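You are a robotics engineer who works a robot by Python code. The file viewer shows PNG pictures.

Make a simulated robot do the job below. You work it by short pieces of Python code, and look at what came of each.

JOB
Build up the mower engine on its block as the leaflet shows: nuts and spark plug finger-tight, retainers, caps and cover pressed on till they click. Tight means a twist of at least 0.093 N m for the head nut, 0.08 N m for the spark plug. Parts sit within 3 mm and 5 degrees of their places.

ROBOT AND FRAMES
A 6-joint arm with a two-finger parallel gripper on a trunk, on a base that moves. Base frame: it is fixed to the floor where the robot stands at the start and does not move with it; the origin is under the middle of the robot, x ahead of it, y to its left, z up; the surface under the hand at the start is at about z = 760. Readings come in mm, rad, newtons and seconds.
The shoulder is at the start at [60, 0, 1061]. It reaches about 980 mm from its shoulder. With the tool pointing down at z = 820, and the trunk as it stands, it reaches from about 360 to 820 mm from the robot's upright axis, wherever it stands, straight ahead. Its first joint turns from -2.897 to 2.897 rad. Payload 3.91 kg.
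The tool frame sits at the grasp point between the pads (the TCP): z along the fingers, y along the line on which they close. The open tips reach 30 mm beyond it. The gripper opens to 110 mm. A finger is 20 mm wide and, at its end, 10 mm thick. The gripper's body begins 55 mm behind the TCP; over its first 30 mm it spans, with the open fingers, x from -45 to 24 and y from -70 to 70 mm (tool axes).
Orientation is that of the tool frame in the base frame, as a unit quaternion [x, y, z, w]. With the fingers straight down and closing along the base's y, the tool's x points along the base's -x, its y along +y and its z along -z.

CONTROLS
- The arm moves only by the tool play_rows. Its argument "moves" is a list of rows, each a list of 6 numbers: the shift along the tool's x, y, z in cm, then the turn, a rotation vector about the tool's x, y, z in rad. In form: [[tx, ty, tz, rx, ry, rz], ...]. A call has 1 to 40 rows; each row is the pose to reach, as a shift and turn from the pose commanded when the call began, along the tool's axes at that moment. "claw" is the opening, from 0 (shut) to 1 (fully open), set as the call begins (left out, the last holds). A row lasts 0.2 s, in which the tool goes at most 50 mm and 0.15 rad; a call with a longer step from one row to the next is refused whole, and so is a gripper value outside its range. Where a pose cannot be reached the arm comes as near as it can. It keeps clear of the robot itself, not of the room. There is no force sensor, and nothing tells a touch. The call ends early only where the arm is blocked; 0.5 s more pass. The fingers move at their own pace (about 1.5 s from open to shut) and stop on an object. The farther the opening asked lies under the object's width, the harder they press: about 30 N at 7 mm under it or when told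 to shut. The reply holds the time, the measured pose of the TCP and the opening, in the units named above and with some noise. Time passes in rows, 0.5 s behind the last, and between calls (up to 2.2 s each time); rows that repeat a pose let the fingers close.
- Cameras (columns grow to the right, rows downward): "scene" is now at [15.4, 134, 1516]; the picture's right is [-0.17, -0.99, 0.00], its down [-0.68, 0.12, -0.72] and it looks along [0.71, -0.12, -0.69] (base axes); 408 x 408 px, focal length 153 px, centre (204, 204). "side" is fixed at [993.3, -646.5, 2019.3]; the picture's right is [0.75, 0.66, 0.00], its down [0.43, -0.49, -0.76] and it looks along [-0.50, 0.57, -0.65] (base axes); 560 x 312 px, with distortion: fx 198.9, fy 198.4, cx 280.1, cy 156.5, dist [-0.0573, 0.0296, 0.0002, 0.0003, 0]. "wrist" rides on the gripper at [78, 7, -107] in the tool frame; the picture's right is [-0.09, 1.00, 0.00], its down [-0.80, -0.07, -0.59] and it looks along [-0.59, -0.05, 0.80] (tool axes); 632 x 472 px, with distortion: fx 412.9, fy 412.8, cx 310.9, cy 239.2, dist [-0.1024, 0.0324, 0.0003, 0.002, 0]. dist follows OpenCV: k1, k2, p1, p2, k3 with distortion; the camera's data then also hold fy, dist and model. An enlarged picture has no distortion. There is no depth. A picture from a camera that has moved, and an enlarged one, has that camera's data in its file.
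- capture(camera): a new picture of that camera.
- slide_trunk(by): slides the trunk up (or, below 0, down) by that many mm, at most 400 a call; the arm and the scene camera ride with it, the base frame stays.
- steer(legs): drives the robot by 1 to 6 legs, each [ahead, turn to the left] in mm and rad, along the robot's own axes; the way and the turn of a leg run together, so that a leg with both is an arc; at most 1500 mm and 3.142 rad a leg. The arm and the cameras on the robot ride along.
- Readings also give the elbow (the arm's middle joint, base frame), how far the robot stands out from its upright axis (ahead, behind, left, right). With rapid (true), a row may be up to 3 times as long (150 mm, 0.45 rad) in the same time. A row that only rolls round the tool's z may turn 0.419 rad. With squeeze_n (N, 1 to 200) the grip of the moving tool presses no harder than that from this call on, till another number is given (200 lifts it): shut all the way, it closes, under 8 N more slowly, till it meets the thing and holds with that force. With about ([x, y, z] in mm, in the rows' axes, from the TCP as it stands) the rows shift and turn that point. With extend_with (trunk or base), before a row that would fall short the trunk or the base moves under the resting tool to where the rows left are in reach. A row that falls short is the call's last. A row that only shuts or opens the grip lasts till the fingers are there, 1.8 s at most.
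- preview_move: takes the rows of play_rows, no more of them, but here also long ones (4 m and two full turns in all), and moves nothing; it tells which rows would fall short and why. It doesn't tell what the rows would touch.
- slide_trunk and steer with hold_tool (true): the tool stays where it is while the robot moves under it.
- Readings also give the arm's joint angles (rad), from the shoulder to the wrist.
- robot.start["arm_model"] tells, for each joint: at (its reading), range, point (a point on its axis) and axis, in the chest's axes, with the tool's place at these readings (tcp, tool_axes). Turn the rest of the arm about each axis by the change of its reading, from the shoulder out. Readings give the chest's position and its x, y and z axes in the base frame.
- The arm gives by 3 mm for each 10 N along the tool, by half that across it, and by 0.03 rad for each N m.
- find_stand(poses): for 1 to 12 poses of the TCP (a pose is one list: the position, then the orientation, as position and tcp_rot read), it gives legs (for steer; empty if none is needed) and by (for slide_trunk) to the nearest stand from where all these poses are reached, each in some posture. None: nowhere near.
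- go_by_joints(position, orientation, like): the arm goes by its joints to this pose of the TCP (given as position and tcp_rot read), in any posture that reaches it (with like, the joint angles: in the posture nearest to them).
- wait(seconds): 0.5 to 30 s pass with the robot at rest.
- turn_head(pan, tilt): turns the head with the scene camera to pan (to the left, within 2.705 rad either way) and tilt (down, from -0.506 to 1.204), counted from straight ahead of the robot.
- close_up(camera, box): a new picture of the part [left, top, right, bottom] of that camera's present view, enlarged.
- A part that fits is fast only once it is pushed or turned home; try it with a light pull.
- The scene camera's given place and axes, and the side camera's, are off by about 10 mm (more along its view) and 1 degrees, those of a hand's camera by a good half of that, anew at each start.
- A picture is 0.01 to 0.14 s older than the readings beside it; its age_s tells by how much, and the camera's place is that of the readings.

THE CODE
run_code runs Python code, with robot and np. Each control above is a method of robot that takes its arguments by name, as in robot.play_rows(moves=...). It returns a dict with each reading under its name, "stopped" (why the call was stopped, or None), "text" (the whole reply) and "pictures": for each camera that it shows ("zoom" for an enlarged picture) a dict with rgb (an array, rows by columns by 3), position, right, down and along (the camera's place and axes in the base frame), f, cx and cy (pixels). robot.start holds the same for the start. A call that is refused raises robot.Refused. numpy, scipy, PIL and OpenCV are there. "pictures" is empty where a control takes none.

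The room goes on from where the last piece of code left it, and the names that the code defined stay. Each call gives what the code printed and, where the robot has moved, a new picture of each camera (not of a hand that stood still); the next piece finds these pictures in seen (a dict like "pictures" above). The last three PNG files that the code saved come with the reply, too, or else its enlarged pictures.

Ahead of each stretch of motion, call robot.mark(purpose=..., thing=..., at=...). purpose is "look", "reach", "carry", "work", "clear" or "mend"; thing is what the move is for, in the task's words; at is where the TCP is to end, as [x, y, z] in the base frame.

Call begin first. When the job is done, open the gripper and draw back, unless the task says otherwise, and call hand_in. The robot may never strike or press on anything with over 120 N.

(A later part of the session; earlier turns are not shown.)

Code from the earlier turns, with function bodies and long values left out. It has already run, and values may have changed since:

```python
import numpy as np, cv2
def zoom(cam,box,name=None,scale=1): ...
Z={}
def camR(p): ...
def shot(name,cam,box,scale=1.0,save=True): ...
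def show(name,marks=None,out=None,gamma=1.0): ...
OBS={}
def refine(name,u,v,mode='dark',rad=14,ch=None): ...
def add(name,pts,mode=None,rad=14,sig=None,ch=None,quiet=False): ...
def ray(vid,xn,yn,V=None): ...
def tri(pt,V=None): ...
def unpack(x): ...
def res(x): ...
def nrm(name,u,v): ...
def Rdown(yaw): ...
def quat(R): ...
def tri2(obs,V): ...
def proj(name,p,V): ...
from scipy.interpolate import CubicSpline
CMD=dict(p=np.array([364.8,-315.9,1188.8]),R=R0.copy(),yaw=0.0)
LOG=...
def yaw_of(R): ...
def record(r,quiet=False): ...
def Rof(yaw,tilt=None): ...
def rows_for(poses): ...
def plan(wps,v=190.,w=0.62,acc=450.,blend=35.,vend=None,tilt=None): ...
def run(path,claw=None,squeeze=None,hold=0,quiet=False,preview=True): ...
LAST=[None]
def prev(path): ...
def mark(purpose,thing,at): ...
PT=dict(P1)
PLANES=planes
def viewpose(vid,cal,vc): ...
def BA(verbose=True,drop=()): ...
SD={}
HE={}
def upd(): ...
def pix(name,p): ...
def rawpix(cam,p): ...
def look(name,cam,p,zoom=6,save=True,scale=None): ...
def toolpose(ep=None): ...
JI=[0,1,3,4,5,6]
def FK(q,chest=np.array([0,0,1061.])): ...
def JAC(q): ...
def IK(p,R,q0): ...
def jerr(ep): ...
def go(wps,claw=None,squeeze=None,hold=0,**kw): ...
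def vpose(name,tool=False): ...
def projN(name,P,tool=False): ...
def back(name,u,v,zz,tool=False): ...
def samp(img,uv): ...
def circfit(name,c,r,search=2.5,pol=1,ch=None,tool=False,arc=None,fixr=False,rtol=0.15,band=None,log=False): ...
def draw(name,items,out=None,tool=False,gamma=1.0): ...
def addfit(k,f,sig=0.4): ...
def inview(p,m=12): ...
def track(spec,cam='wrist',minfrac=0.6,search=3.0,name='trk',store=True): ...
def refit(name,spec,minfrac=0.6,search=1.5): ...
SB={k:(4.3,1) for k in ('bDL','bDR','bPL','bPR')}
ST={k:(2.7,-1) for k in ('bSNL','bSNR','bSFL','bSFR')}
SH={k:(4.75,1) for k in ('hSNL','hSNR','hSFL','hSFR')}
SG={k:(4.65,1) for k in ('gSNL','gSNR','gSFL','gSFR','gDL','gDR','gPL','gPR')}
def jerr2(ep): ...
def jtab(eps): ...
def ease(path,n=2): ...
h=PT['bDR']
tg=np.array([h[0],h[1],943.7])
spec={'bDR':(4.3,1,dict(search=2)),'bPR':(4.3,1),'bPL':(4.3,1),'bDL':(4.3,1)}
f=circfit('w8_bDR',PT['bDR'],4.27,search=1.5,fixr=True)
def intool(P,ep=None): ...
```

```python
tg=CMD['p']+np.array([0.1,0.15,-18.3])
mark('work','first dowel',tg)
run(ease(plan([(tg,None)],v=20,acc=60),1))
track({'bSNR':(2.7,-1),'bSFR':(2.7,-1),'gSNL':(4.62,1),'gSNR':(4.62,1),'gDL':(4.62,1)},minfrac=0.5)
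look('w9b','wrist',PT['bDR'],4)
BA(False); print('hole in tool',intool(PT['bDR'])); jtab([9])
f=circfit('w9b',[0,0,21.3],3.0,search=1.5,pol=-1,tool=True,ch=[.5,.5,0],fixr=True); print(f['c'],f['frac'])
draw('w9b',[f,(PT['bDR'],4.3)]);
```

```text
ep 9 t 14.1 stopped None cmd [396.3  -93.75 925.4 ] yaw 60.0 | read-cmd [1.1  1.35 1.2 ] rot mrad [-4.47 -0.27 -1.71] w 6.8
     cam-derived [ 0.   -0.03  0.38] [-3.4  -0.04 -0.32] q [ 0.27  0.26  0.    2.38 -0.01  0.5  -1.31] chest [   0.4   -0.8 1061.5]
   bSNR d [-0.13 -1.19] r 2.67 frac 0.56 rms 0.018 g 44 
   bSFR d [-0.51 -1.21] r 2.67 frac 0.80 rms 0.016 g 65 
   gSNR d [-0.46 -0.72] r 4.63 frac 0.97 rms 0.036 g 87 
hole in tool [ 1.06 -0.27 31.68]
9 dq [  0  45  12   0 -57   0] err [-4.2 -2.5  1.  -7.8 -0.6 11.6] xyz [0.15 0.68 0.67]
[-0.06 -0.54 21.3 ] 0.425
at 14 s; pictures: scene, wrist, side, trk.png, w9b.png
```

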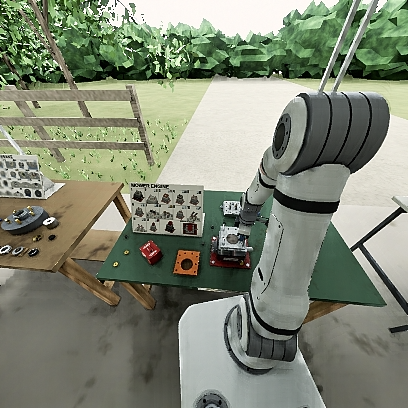

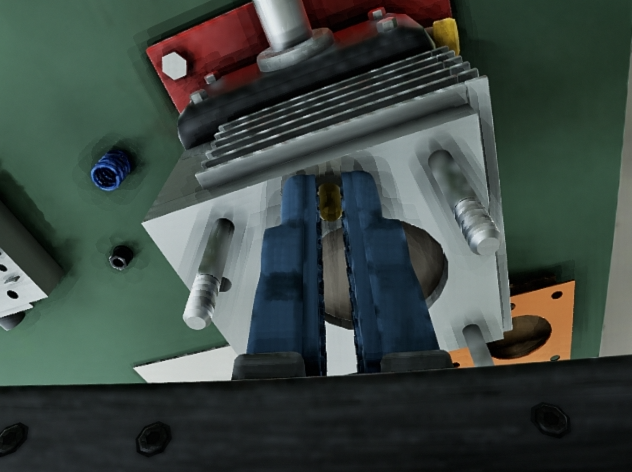

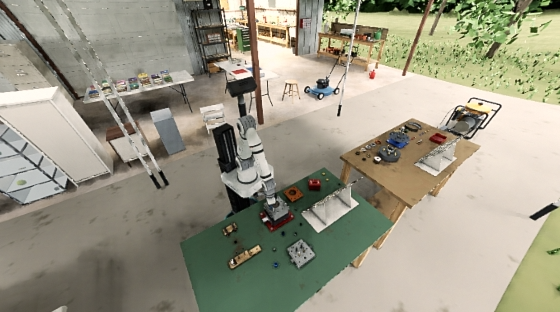

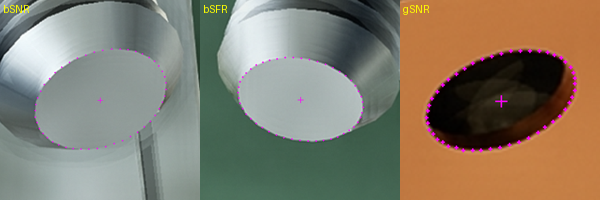

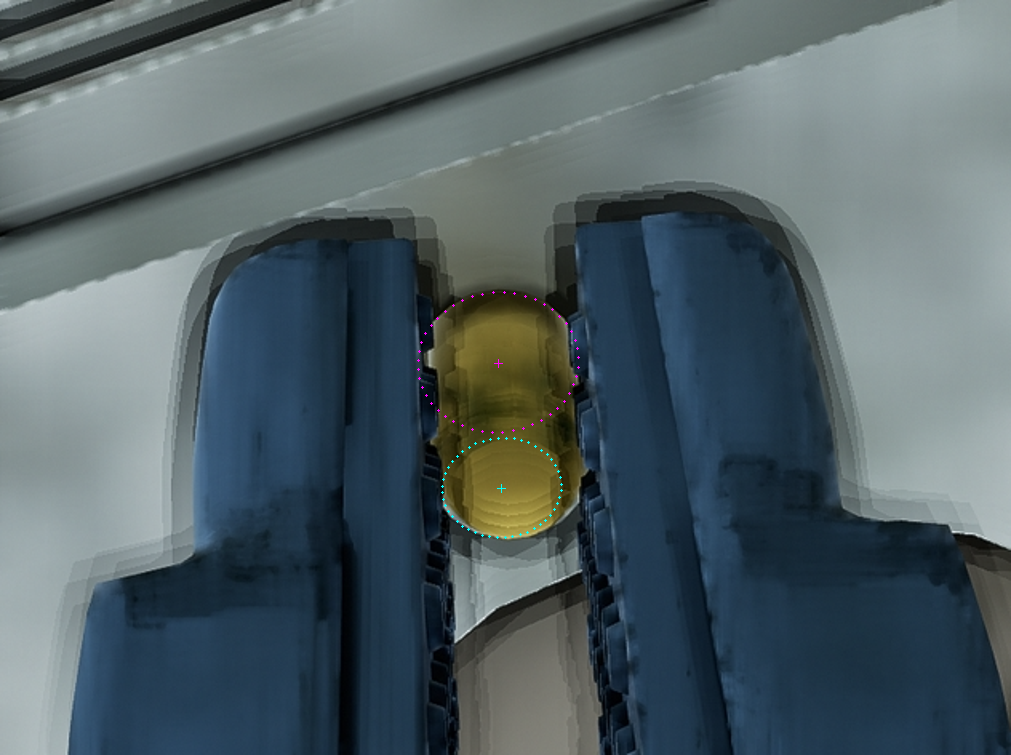

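```python
c=CMD['p'].copy()
mark('clear','first dowel',c+[0,0,70])
run([(c+[0,0,1],CMD['yaw'],CMD['tilt'])],claw=20)
look('w10b','wrist',PT['bDR'],4)
f=circfit('w10b',PT['bDR']+[0,0,12],3.0,search=2.5,pol=-1,ch=[.5,.5,0],fixr=True); print(f['c']-PT['bDR'],f['frac'])
track({'bSNR':(2.7,-1),'bSFR':(2.7,-1),'gSNR':(4.62,1)},minfrac=0.5,name=None); BA(False)
for hh in (11,12,13):
    f=circfit('w10b',PT['bDR']+[0,0,hh],3.0,search=2.5,pol=-1,ch=[.5,.5,0],fixr=True); print(hh,f['c']-PT['bDR'],f['frac'])
draw('w10b',[f,(PT['bDR'],4.3)]);
```

```text
ep 10 t 15.0 stopped None cmd [396.3  -93.75 926.4 ] yaw 60.0 | read-cmd [ 0.2   0.95 -0.7 ] rot mrad [-2.73  0.73 -1.71] w 19.8
     cam-derived [-0.2  -0.85 -0.8 ] [-5.3  -0.75 -0.66] q [ 0.27  0.26  0.    2.38 -0.01  0.5  -1.31] chest [   0.5   -0.9 1061.4]
[-0.19 -0.27 12.  ] 0.8333333333333334
   bSNR d [-0.2  -1.81] r 3.85 frac 0.37 rms 0.016 g 98 REJECT
   bSFR d [ 0.12 -0.29] r 2.70 frac 0.78 rms 0.017 g 66 
   gSNR d [-0.15 -0.79] r 4.62 frac 1.00 rms 0.029 g 81 
11 [ 0.09  0.7  11.  ] 0.8
12 [-0.22  0.1  12.  ] 0.825
13 [-0.52 -0.51 13.  ] 0.6083333333333333
at 15 s; pictures: scene, wrist, side, w10b.png
```

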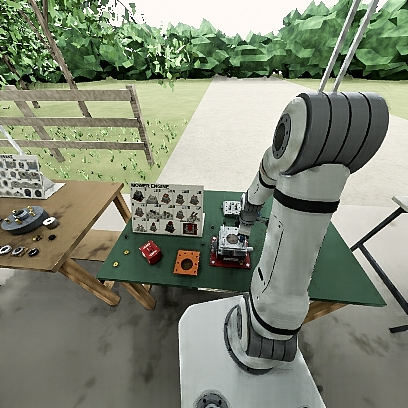

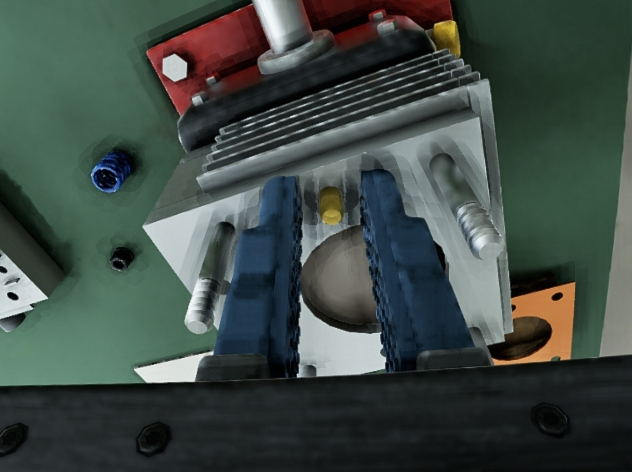

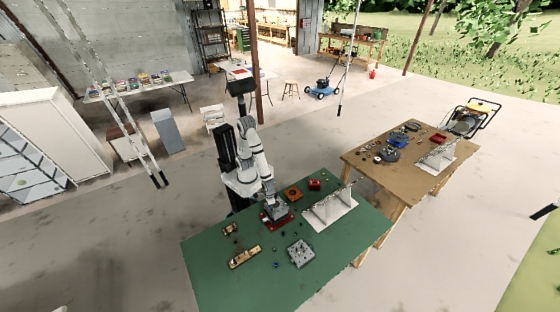

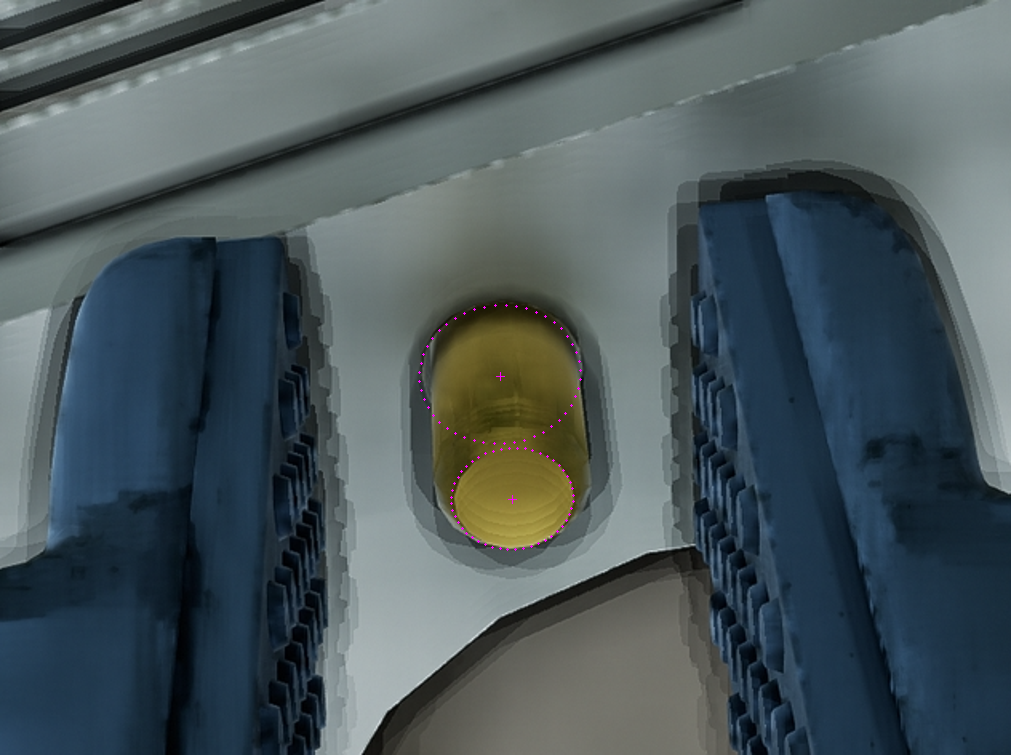

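```python
d=PT['dow2']; print(d,SD['dow2'],PT['rod1'],PT['rk2'],PT['rk3'])
tg=np.array([d[0],d[1],809.3]); c=CMD['p']
mark('reach','second dowel',tg)
pa=ease(plan([([c[0],c[1],1000],None),([440,-215,1000],None),([d[0],d[1],925],None),(tg,None)],blend=[20,50,35],acc=250),3)
print(len(pa),prev(pa)); print(np.array([p for p,_,_ in pa]))
```

```text
[ 474.58 -358.93  787.24] [0.4  0.38 0.89] [ 465.64 -398.13  883.67] [ 486.46 -382.82  795.22] [ 452.31 -373.45  794.74]
19 every row is in reach
[[ 396.3   -93.75  931.38]
 [ 396.3   -93.75  946.31]
 [ 396.3   -93.75  971.19]
 [ 401.83 -109.1   997.38]
 [ 414.61 -144.56 1000.  ]
 [ 427.33 -180.25  999.37]
 [ 438.48 -215.72  992.26]
 [ 448.05 -250.22  979.86]
 [ 456.49 -283.67  964.17]
 [ 464.31 -316.18  946.33]
 [ 471.21 -344.9   922.79]
 [ 474.58 -358.93  888.74]
 [ 474.58 -358.93  854.09]
 [ 474.58 -358.93  829.21]
 [ 474.58 -358.94  815.83]
 [ 474.57 -358.92  810.84]
 [ 474.58 -358.93  809.5 ]
 [ 474.58 -358.93  809.31]
 [ 474.58 -358.93  809.3 ]]
at 15 s; pictures: scene, wrist, side
```

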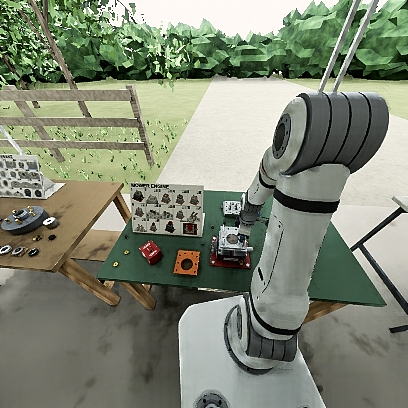

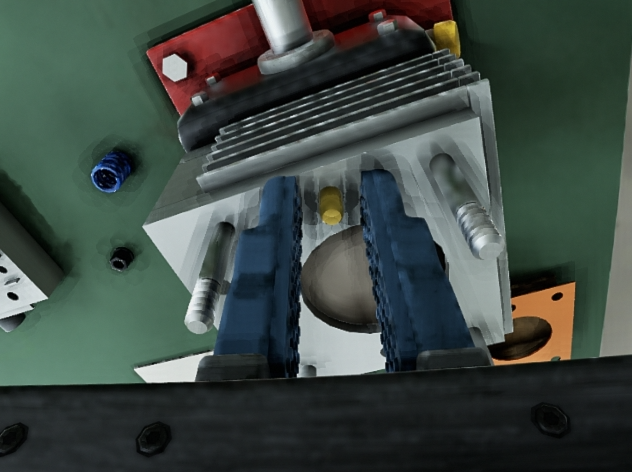

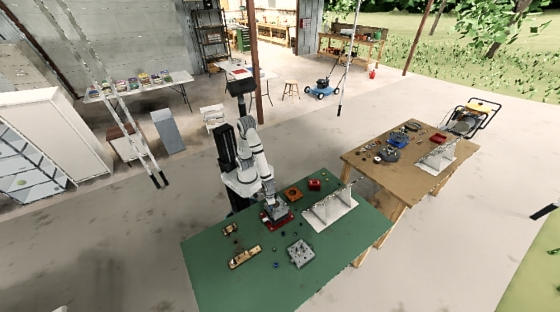

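```python
run(pa)
o=track({'dow2':(3.0,-1,dict(ch=[.5,.5,0]))},minfrac=0.4,name=None)
look('w11b','wrist',PT['dow2'],4)
f=o.get('dow2'); print(intool(f['c']))
draw('w11b',[f,([0,0,22],3,True)]);
```

```text
ep 11 t 19.0 stopped None cmd [ 474.58 -358.93  809.3 ] yaw 60.0 | read-cmd [ 0.12 -0.47 -1.7 ] rot mrad [ 1.   -1.73 -2.71] w 19.8
     cam-derived [-1.44 -0.47 -1.76] [-0.26  0.94  0.66] q [ 0.71  0.82  0.    1.76  0.    0.56 -1.76] chest [   0.6   -1.  1061.5]
   dow2 d [-1.17 -1.13] r 2.94 frac 0.86 rms 0.020 g 47 
[ 0.42 -0.58 20.3 ]
at 19 s; pictures: scene, wrist, side, w11b.png
```

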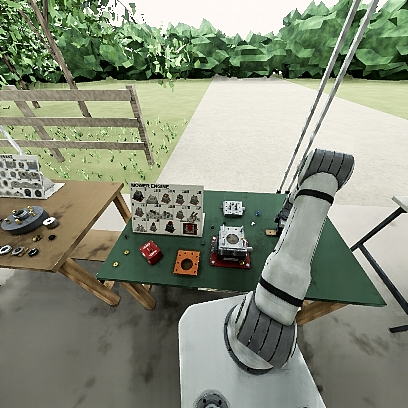

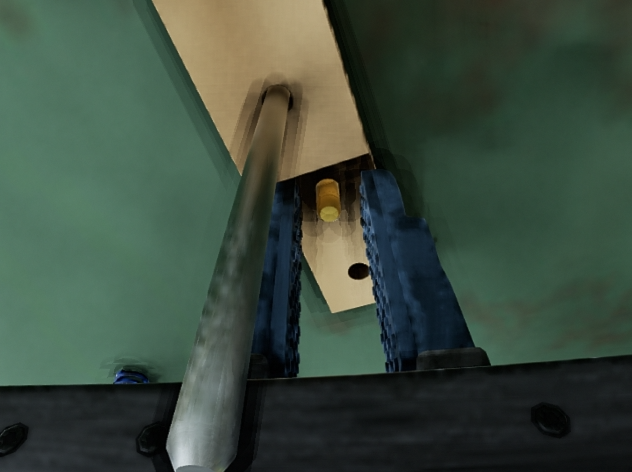

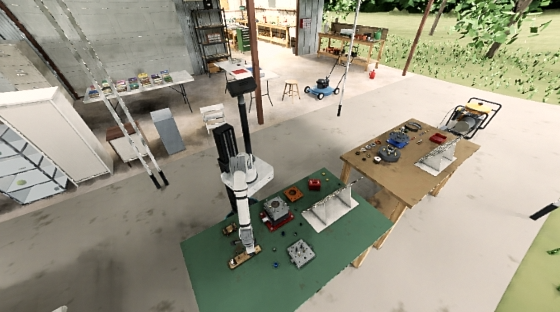

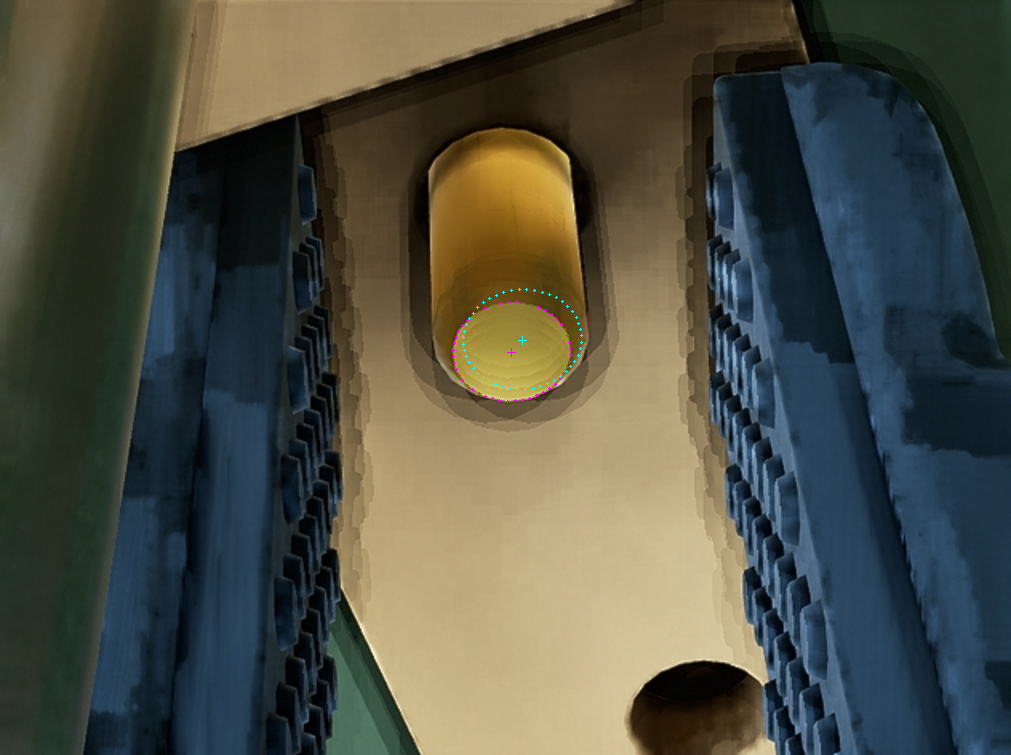

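```python
def grip(sq,claw=0): return run([(CMD['p'].copy(),CMD['yaw'],CMD['tilt'])],claw=claw,squeeze=sq)
r=grip(20)
assert 5.5<r['width']<8
h=PT['bDL']; c=CMD['p'].copy(); tg=np.array([h[0],h[1],943.5])
mark('carry','second dowel',[h[0],h[1],926])
pa=ease(plan([([c[0],c[1],925],None),([440,-200,1005],None),([h[0],h[1],1005],None),(tg,None)],blend=[35,50,18],acc=250),3)
run(pa)
o=track({'bDL':(4.27,1,dict(fixr=True,search=2)),'bSNL':(2.7,-1,dict(fixr=True)),'bSFL':(2.7,-1,dict(fixr=True)),**SG},minfrac=0.4)
BA(False)
look('w13b','wrist',PT['bDL'],5)
f=circfit('w13b',[0,0,21],3.0,search=1.5,pol=-1,tool=True,ch=[.5,.5,0]); print(f['c'],f['r'],f['frac'])
print('hole in tool',intool(PT['bDL'])); jtab([11,13])
draw('w13b',[f,(PT['bDL'],4.3),(f['c']+[0,0,21],4,True)]);
```

```text
ep 12 t 20.2 stopped None cmd [ 474.58 -358.93  809.3 ] yaw 60.0 | read-cmd [ 0.22 -0.57 -1.6 ] rot mrad [ 1.   -1.73 -2.71] w 6.8
     cam-derived [-1.27 -0.46 -1.66] [-0.13  1.21  0.66] q [ 0.71  0.82  0.    1.76  0.    0.56 -1.76] chest [   0.6   -0.9 1061.5]
ep 13 t 24.6 stopped None cmd [418.79  -9.44 943.5 ] yaw 60.0 | read-cmd [ 0.71 -0.96 -1.6 ] rot mrad [ 1.   -1.73 -2.71] w 6.8
     cam-derived [-0.76 -0.56 -1.27] [-1.11 -2.24 -1.81] q [ 0.03  0.24  0.    2.34 -0.    0.56 -1.07] chest [   0.5   -0.9 1061.5]
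   bDL d [-1.35  0.03] r 4.27 frac 0.48 rms 0.030 g 124 
   bSNL d [-1.4   0.19] r 2.70 frac 0.78 rms 0.027 g 52 
   bSFL d [-1.24  0.12] r 2.70 frac 0.55 rms 0.026 g 61 
   gSNL d [-0.84  0.37] r 4.65 frac 1.00 rms 0.020 g 75 
   gSNR d [-0.99  0.33] r 4.64 frac 0.92 rms 0.026 g 72 
   gSFL d [-0.78  0.28] r 4.65 frac 1.00 rms 0.021 g 75 
   gSFR d [-1.05  0.18] r 4.64 frac 1.00 rms 0.036 g 84 
   gDL d [-0.87  0.32] r 4.64 frac 1.00 rms 0.018 g 78 
   gDR d [-1.01  0.28] r 4.64 frac 0.94 rms 0.025 g 75 
   gPL d [-0.89  0.27] r 4.64 frac 1.00 rms 0.020 g 73 
   gPR d [-0.95  0.25] r 4.64 frac 0.97 rms 0.027 g 80 
[-0.59 -0.05 21.  ] 2.7447967836200817 0.45
hole in tool [-0.17  0.93 47.71]
11 dq [ 442  561 -628    0   66 -442] err [ 0.7  1.7  1.3 -0.3 -2.5 -1. ] xyz [-0.68  0.05 -1.2 ]
13 dq [-687 -585  589    0   -3  687] err [ 0.8  3.4  0.9 -2.3 -5.9  1.5] xyz [ 0.33 -0.56 -1.43]
at 25 s; pictures: scene, wrist, side, trk.png, w13b.png
```

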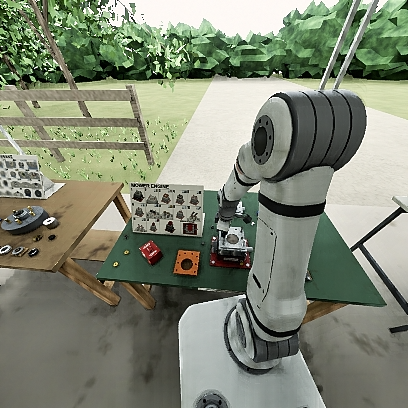

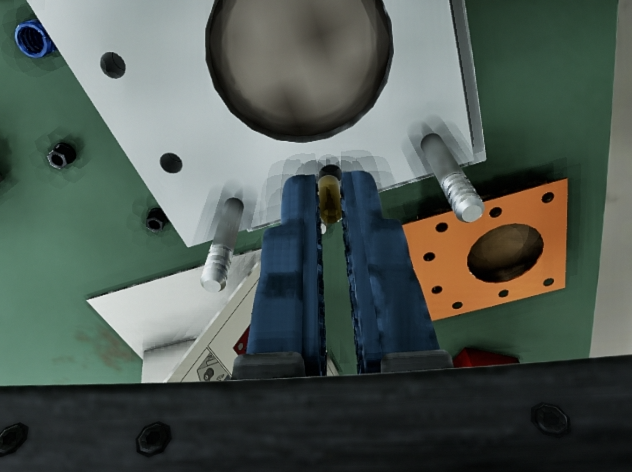

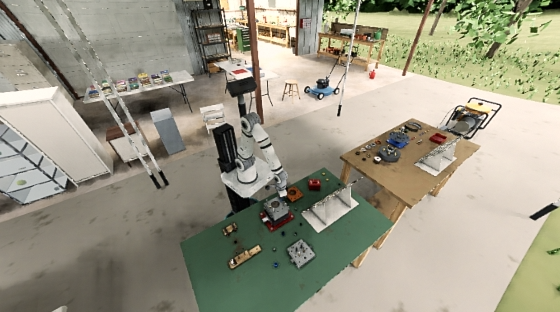

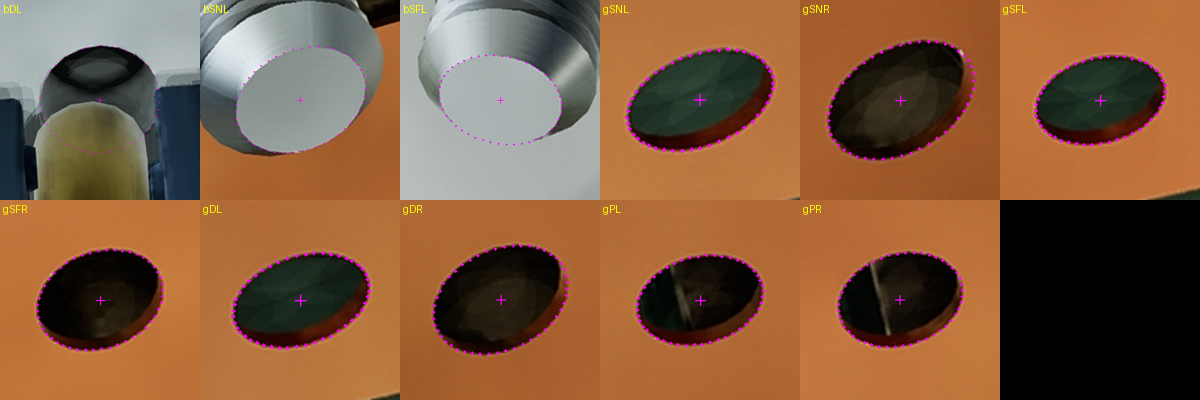

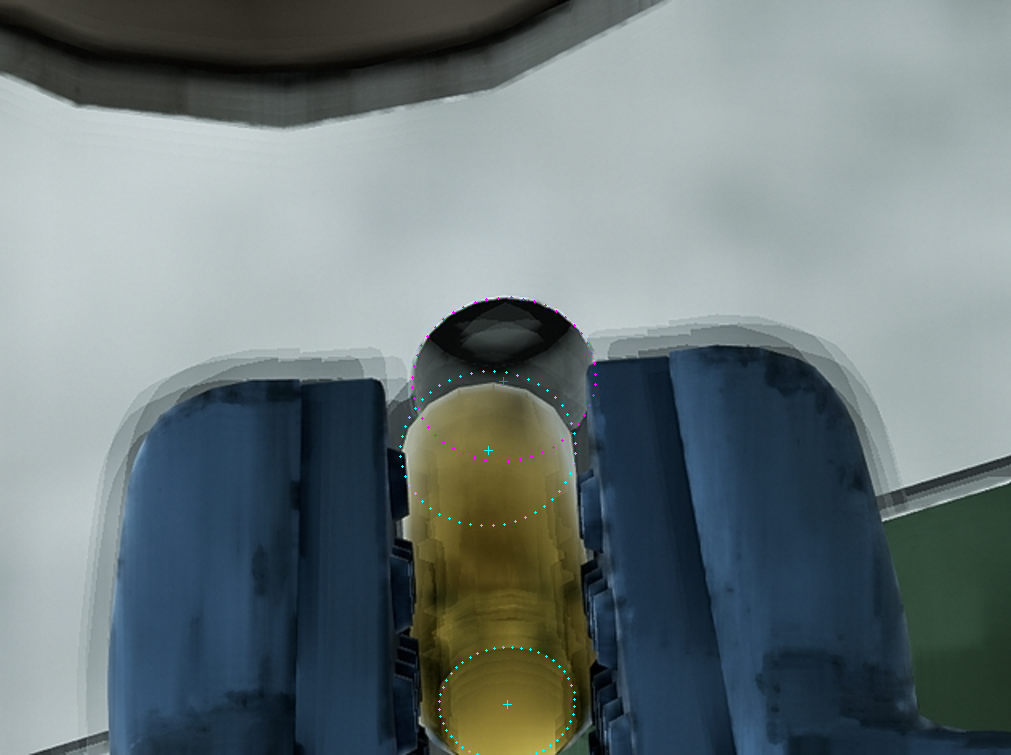

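```python
b=back('w13b',490,383,41.5,True)-[4,0,0]; print(b)
p,R=toolpose(); e=intool(PT['bDL'])-np.array([b[0]*0.8,0.05,0]); e[2]=0; dxy=R@e; print(dxy)
c=CMD['p'].copy(); tg=c+dxy; tg[2]=PT['bDL'][2]+32.5-0.8
mark('work','second dowel',tg)
pa=[(c+dxy*0.8+[0,0,-1.2],CMD['yaw'],CMD['tilt']),(c+dxy+[0,0,-3.0],CMD['yaw'],CMD['tilt'])]
pa+=[(np.array([tg[0],tg[1],z]),CMD['yaw'],CMD['tilt']) for z in (c[2]-5.5,c[2]-9,c[2]-12.5,c[2]-15.5,tg[2]+0.4,tg[2])]
run(pa)
track({'bSNL':(2.7,-1,dict(fixr=True)),'bSFL':(2.7,-1,dict(fixr=True)),'bPL':(4.27,1),'bPR':(4.27,1),'gSNL':(4.62,1),'gSNR':(4.62,1),'gPR':(4.62,1)},minfrac=0.45,name=None)
look('w14b','wrist',PT['bDL'],4)
BA(False); print('hole in tool',intool(PT['bDL'])); jtab([14])
f=circfit('w14b',PT['bDL']+[0,0,12],3.0,search=2,pol=-1,ch=[.5,.5,0],fixr=True); print(f['c']-PT['bDL'],f['frac'])
draw('w14b',[f,(PT['bDL'],4.3)]);
```

```text
[-0.9   0.22 41.5 ]
[-1.04 -0.04 -0.  ]
ep 14 t 26.4 stopped None cmd [417.76  -9.48 926.06] yaw 60.0 | read-cmd [-0.76 -0.32  3.44] rot mrad [ 2.   -3.46 -2.71] w 6.9
     cam-derived [-2.54 -1.11  4.76] [ 2.11 -3.94 -0.36] q [ 0.03  0.26  0.    2.36  0.    0.52 -1.08] chest [  -2.1   -0.  1060.9]
   bSNL d [-1.37 -0.34] r 2.70 frac 0.75 rms 0.027 g 84 
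   bSFL d [-1.4  -0.34] r 2.70 frac 0.48 rms 0.031 g 57 
   bPL d [-1.47 -0.21] r 4.19 frac 0.92 rms 0.046 g 64 
   bPR d [-1.5  -0.07] r 4.20 frac 0.97 rms 0.046 g 61 
   gSNL d [-1.12  0.04] r 4.65 frac 1.00 rms 0.020 g 76 
   gSNR d [-1.17 -0.1 ] r 4.63 frac 0.94 rms 0.026 g 73 
   gPR d [-1.16 -0.08] r 4.64 frac 1.00 rms 0.025 g 84 
hole in tool [-1.67 -1.12 36.67]
14 dq [  0  40  14   0 -54   0] err [  3.7 -15.7   3.2   3.    9.   -6.5] xyz [-1.42 -0.97  4.9 ]
[ 1.72  1.78 12.  ] 0.20833333333333334
at 26 s; pictures: scene, wrist, side, w14b.png
```

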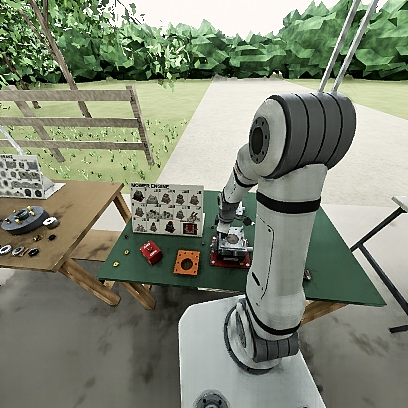

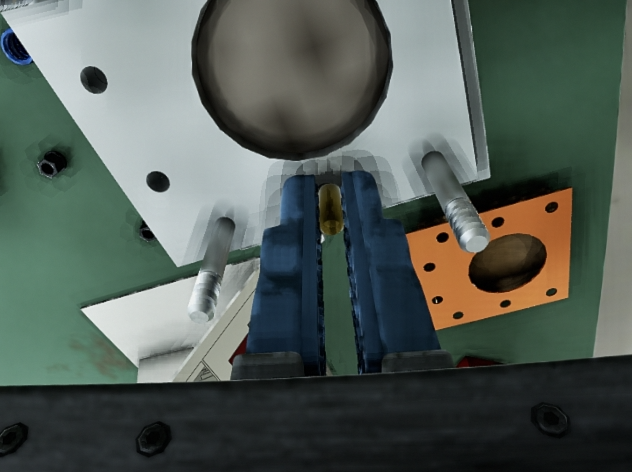

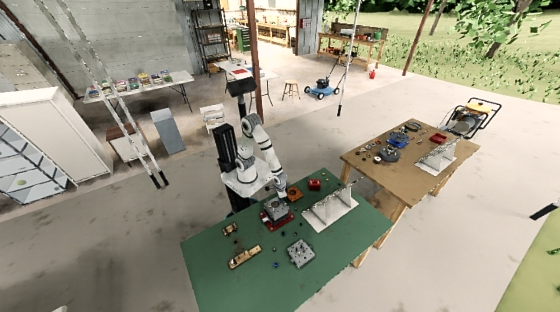

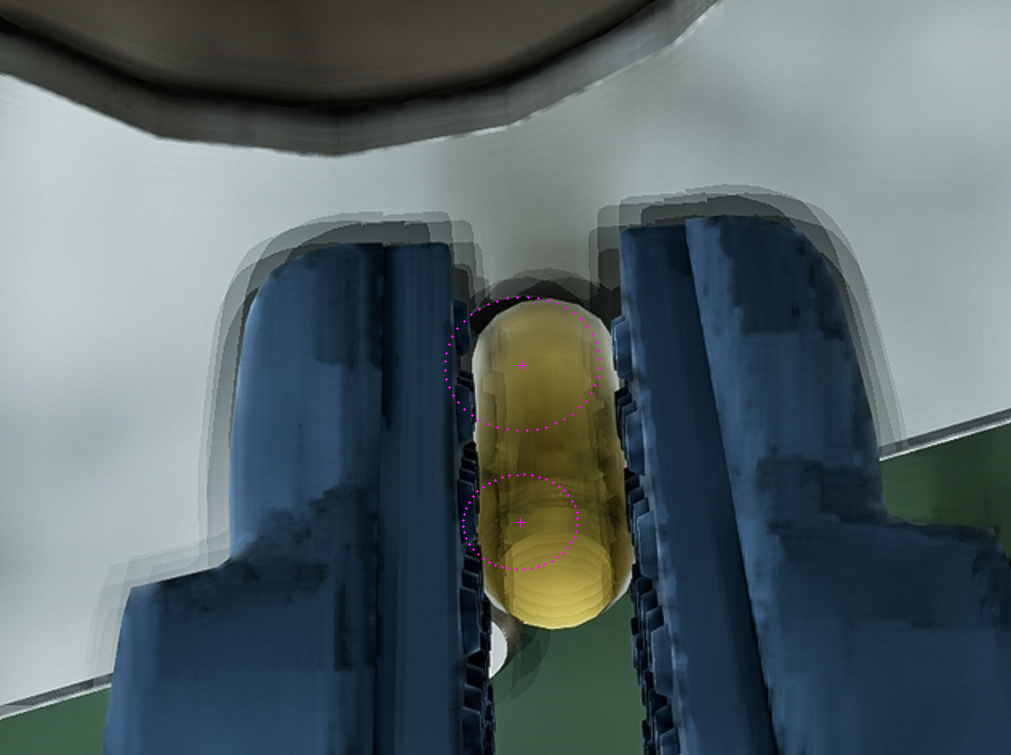

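```python
b=back('w14b',543,298,35.9,True)-[4,0,0]; t=back('w14b',556,580,14.9,True); print(b,t)
p,R=toolpose()
bb=np.array([b[0],0.05,0])
tg=PT['bDL']-Rof(CMD['yaw'])@bb+[0.25,0.1,0]; tg[2]=934.5; print(tg,PT['bDL'])
mark('mend','second dowel',tg)
c=CMD['p'].copy(); y,tl=CMD['yaw'],CMD['tilt']
run([(c+[0,0,3],y,tl),(c+[0,0,7],y,tl),(0.5*(c+tg)*[1,1,0]+[0,0,935.5],y,tl),(tg+[0,0,0.7],y,tl),(tg,y,tl)])
SP_L={'bDL':(4.27,1,dict(fixr=True,search=2)),'bSNL':(2.7,-1,dict(fixr=True)),'bSFL':(2.7,-1,dict(fixr=True)),'bPL':(4.2,1),'bPR':(4.2,1),'gSNL':(4.62,1),'gSNR':(4.62,1),'gPR':(4.62,1)}
track(SP_L,minfrac=0.4,name=None)
look('w15b','wrist',PT['bDL']+[0,0,5],5)
BA(False); print('hole in tool',intool(PT['bDL'])); jtab([15])
f=circfit('w15b',[0,0,14.9],3.0,search=2.5,pol=-1,tool=True,ch=[.5,.5,0],fixr=True); print(f['c'],f['frac'])
draw('w15b',[f,(PT['bDL'],4.3),(f['c']+[0,0,21],4,True)]);
```

```text
[-1.11  0.23 35.9 ] [-1.01 -0.17 14.9 ]
[418.02 -10.39 934.5 ] [418.28  -9.51 894.29]
ep 15 t 27.6 stopped None cmd [418.02 -10.39 934.5 ] yaw 60.0 | read-cmd [ 1.98 -0.61 -0.8 ] rot mrad [ 0.    0.   -2.71] w 6.8
     cam-derived [ 1.   -0.63 -0.3 ] [-1.17  0.5   0.09] q [ 0.03  0.26  0.    2.35 -0.    0.54 -1.07] chest [   1.    -0.8 1060.1]
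   bDL d [0.93 0.47] r 4.27 frac 0.38 rms 0.027 g 115 REJECT
   bSNL d [1.02 0.53] r 2.70 frac 0.79 rms 0.024 g 52 
   bSFL d [0.96 0.44] r 2.70 frac 0.56 rms 0.037 g 53 
   bPL d [0.86 0.51] r 4.21 frac 0.98 rms 0.050 g 52 
   bPR d [0.86 0.53] r 4.19 frac 0.95 rms 0.045 g 54 
   gSNL d [0.52 0.57] r 4.64 frac 1.00 rms 0.019 g 80 
   gSNR d [0.53 0.53] r 4.64 frac 0.95 rms 0.029 g 76 
   gPR d [0.59 0.41] r 4.64 frac 1.00 rms 0.023 g 83 
hole in tool [-1.88  0.85 39.98]
15 dq [  3 -20  -6   0  26  -3] err [ 2.3  0.6  0.4 -2.1 -2.2 -0. ] xyz [ 0.16 -1.03 -0.3 ]
[-1.61 -0.54 14.9 ] 0.2
at 28 s; pictures: scene, wrist, side, w15b.png
```

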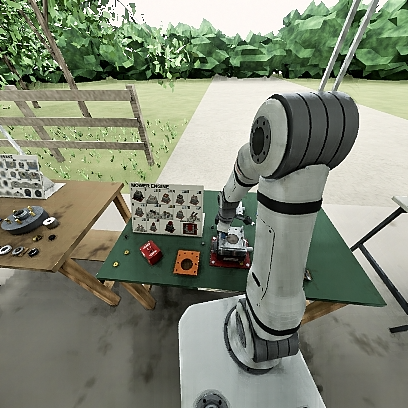

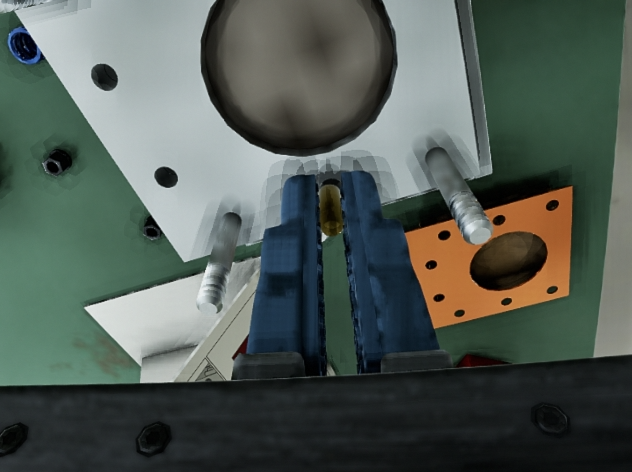

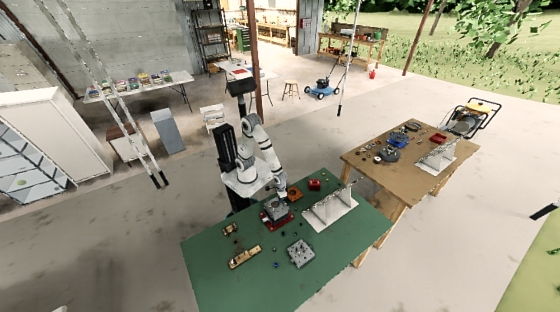

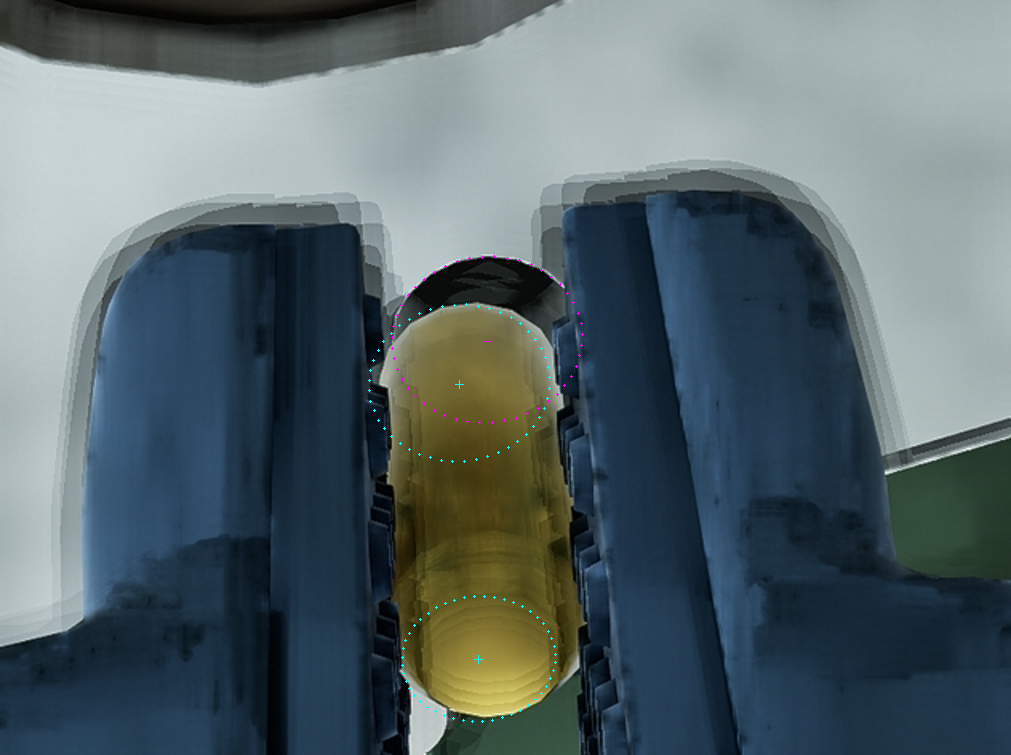

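```python
def line(tg,n,ez=True):
    c=CMD['p'].copy(); tg=np.array(tg,float); u=np.arange(1,n+1)/n
    if ez: u=u*u*(3-2*u)
    return [(c+(tg-c)*a,CMD['yaw'],CMD['tilt']) for a in u]
c=CMD['p'].copy(); y,tl=CMD['yaw'],CMD['tilt']; dxy=np.array([-0.36,0.4,0])
mark('work','second dowel',c+dxy+[0,0,-9])
run([(c+dxy+[0,0,dz],y,tl) for dz in (-0.7,-1.8,-3.0,-4.2,-5.5,-7,-8.4)])
track(SP_L,minfrac=0.4,name=None)
look('w16b','wrist',PT['bDL']+[0,0,5],5)
BA(False); print('hole in tool',intool(PT['bDL'])); jtab([16])
draw('w16b',[(PT['bDL'],4.3)]);
```

```text
ep 16 t 29.4 stopped None cmd [417.66  -9.99 926.1 ] yaw 60.0 | read-cmd [ 1.84 -0.81  0.  ] rot mrad [ 2.   -3.46 -2.71] w 6.8
     cam-derived [0.14 0.79 0.46] [-0.26 -3.84 -1.76] q [ 0.03  0.27  0.    2.36  0.    0.51 -1.07] chest [   1.1   -0.7 1059.9]
   bDL d [-0.93  0.3 ] r 4.27 frac 0.40 rms 0.063 g 18 
   bSNL d [ 0.31 -0.75] r 2.70 frac 0.56 rms 0.051 g 95 
   bSFL d [-1.43 -0.3 ] r 2.70 frac 0.40 rms 0.031 g 66 
   bPL d [-0.98  0.65] r 4.13 frac 0.99 rms 0.035 g 49 
   bPR d [-0.87  1.23] r 4.15 frac 0.97 rms 0.049 g 60 
   gSNL d [ 0.96 -1.23] r 4.61 frac 1.00 rms 0.020 g 77 
   gSNR d [ 1.04 -0.48] r 4.60 frac 0.94 rms 0.025 g 70 
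   gPR d [ 0.27 -0.62] r 4.61 frac 1.00 rms 0.021 g 80 
hole in tool [-1.16 -0.27 34.36]
16 dq [ -1  20   6   0 -26   1] err [ 0.  -6.7  1.2 -1.   2.2  1.4] xyz [-0.14 -0.1   2.15]
at 29 s; pictures: scene, wrist, side, w16b.png
```

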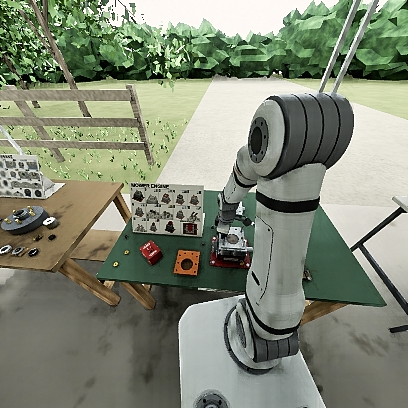

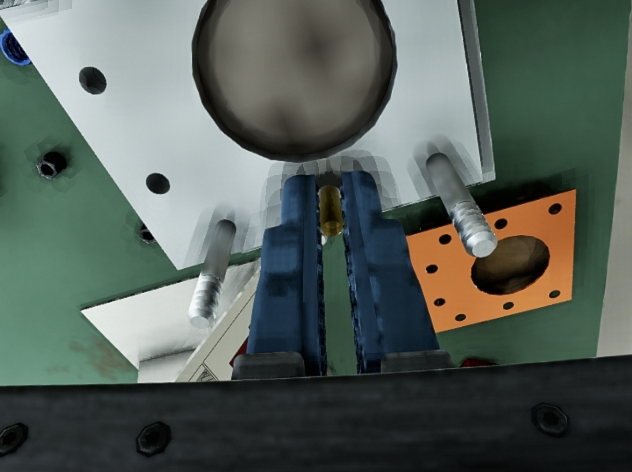

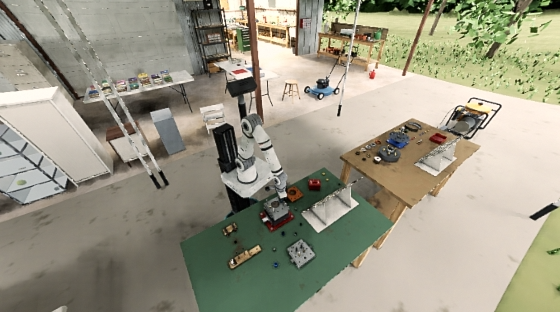

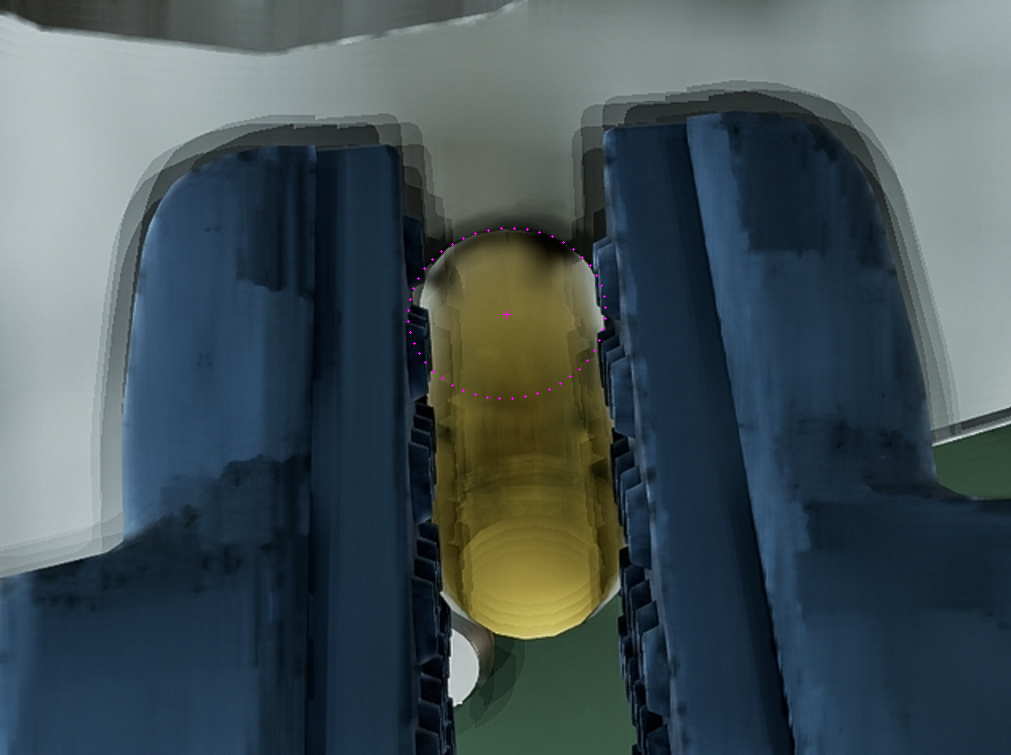

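```python
print(LAST[0]['pictures']['wrist']['age_s'],LAST[0]['chest axes'],LAST[0]['trunk travel left (down, up)'])
r=robot.wait(seconds=0.5); record(r); print(r['chest axes'],r['trunk travel left (down, up)'],r['robot x, y, heading'])
SP_L2={k:v for k,v in SP_L.items() if k!='bDL'}
track(SP_L2,minfrac=0.5,name='trk')
look('w17b','wrist',PT['bDL']+[0,0,5],5)
BA(); print('hole in tool',intool(PT['bDL'])); jtab([17])
draw('w17b',[(PT['bDL'],4.3)]);
```

```text
Traceback (most recent call last):
  File "code38", line 1, in <module>
    print(LAST[0]['pictures']['wrist']['age_s'],LAST[0]['chest axes'],LAST[0]['trunk travel left (down, up)'])
          ~~~~~~~~~~~~~~~~~~~^^^^^^^^^
KeyError: 'wrist'
at 29 s; pictures: none, as the robot has not moved
```

```python
print(seen['wrist']['age_s'],LAST[0]['chest axes'],LAST[0]['trunk travel left (down, up)'])
r=robot.wait(seconds=0.5); record(r); print(r['chest axes'],r['trunk travel left (down, up)'],r['robot x, y, heading'])
SP_L2={k:v for k,v in SP_L.items() if k!='bDL'}
track(SP_L2,minfrac=0.5,name='trk')
look('w17b','wrist',PT['bDL']+[0,0,5],5)
BA(); print('hole in tool',intool(PT['bDL'])); jtab([17])
draw('w17b',[(PT['bDL'],4.3)]);
```

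```text
0.129 [[1.0, 0.0, -0.0003], [0.0, 1.0, -0.0001], [0.0003, 0.0001, 1.0]] [-486.0, 124.0]
ep 17 t 29.9 stopped None cmd [417.66  -9.99 926.1 ] yaw 60.0 | read-cmd [ 1.74 -0.81 -0.2 ] rot mrad [ 1.27 -6.19 -2.71] w 6.8
     cam-derived [0.03 0.73 0.32] [ 0.16 -4.65 -1.83] q [ 0.03  0.27  0.    2.36  0.    0.51 -1.08] chest [   1.    -0.6 1060. ]
[[1.0, 0.0, -0.0002], [0.0, 1.0, -0.0002], [0.0002, 0.0002, 1.0]] [-486.0, 124.0] [2.4, 0.7, 0.0]
   bSNL d [0.26 1.12] r 2.70 frac 0.66 rms 0.020 g 88 
   bSFL d [0.38 1.  ] r 2.70 frac 0.51 rms 0.029 g 47 
   bPL d [0.33 0.87] r 4.20 frac 0.93 rms 0.043 g 55 
   bPR d [0.28 0.83] r 4.23 frac 0.97 rms 0.047 g 60 
   gSNL d [0.69 0.85] r 4.64 frac 1.00 rms 0.020 g 78 
   gSNR d [0.57 0.98] r 4.64 frac 0.96 rms 0.029 g 68 
   gPR d [0.58 0.89] r 4.64 frac 0.98 rms 0.027 g 79 
rms 0.77 n 558
wrist [-7.17 -5.85 17.48 -6.32  5.34 -2.83] +- [0.16 0.33 0.47 0.96 1.04 0.8 ]
scene [ -9.75   3.32   0.04   8.32 -13.57   7.07] +- [0.96 0.87 1.05 0.96 1.13 0.94]
side [  3.57  -1.44  -1.04   6.73 -11.66  14.63] +- [2.07 1.75 1.72 1.16 1.36 1.16]
cam in tool [ 72.97  -0.74 -89.47] {'a': [10.07, 3.94, 29.77], 'b': [9.65, 0.67, 30.15], 'c': [9.73, 14.61, 1.2], 'd': [-9.59, 0.71, 30.12]}
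('wrist', 13) [ 1.23  0.18 -0.22 -0.08  0.87  1.1 ]
('wrist', 14) [ 1.46  0.61 -0.01 -0.75  0.79  0.36]
('wrist', 15) [-1.01 -0.07 -0.29  0.12 -1.84 -0.72]
('wrist', 16) [-0.15 -0.77  1.75 -0.38  0.46  1.  ]
('wrist', 17) [-0.08 -0.93 -0.14  0.54  0.51  1.34]
  out ('wrist', 16) bDL [-14.93   2.53]
hole in tool [-1.26 -0.29 32.44]
17 dq [0 0 0 0 0 0] err [ 0.7 -2.2  2.9  1.7 -4.7 -1.7] xyz [-0.19 -0.08  0.19]
at 30 s; pictures: scene, wrist, side, trk.png, w17b.png
```

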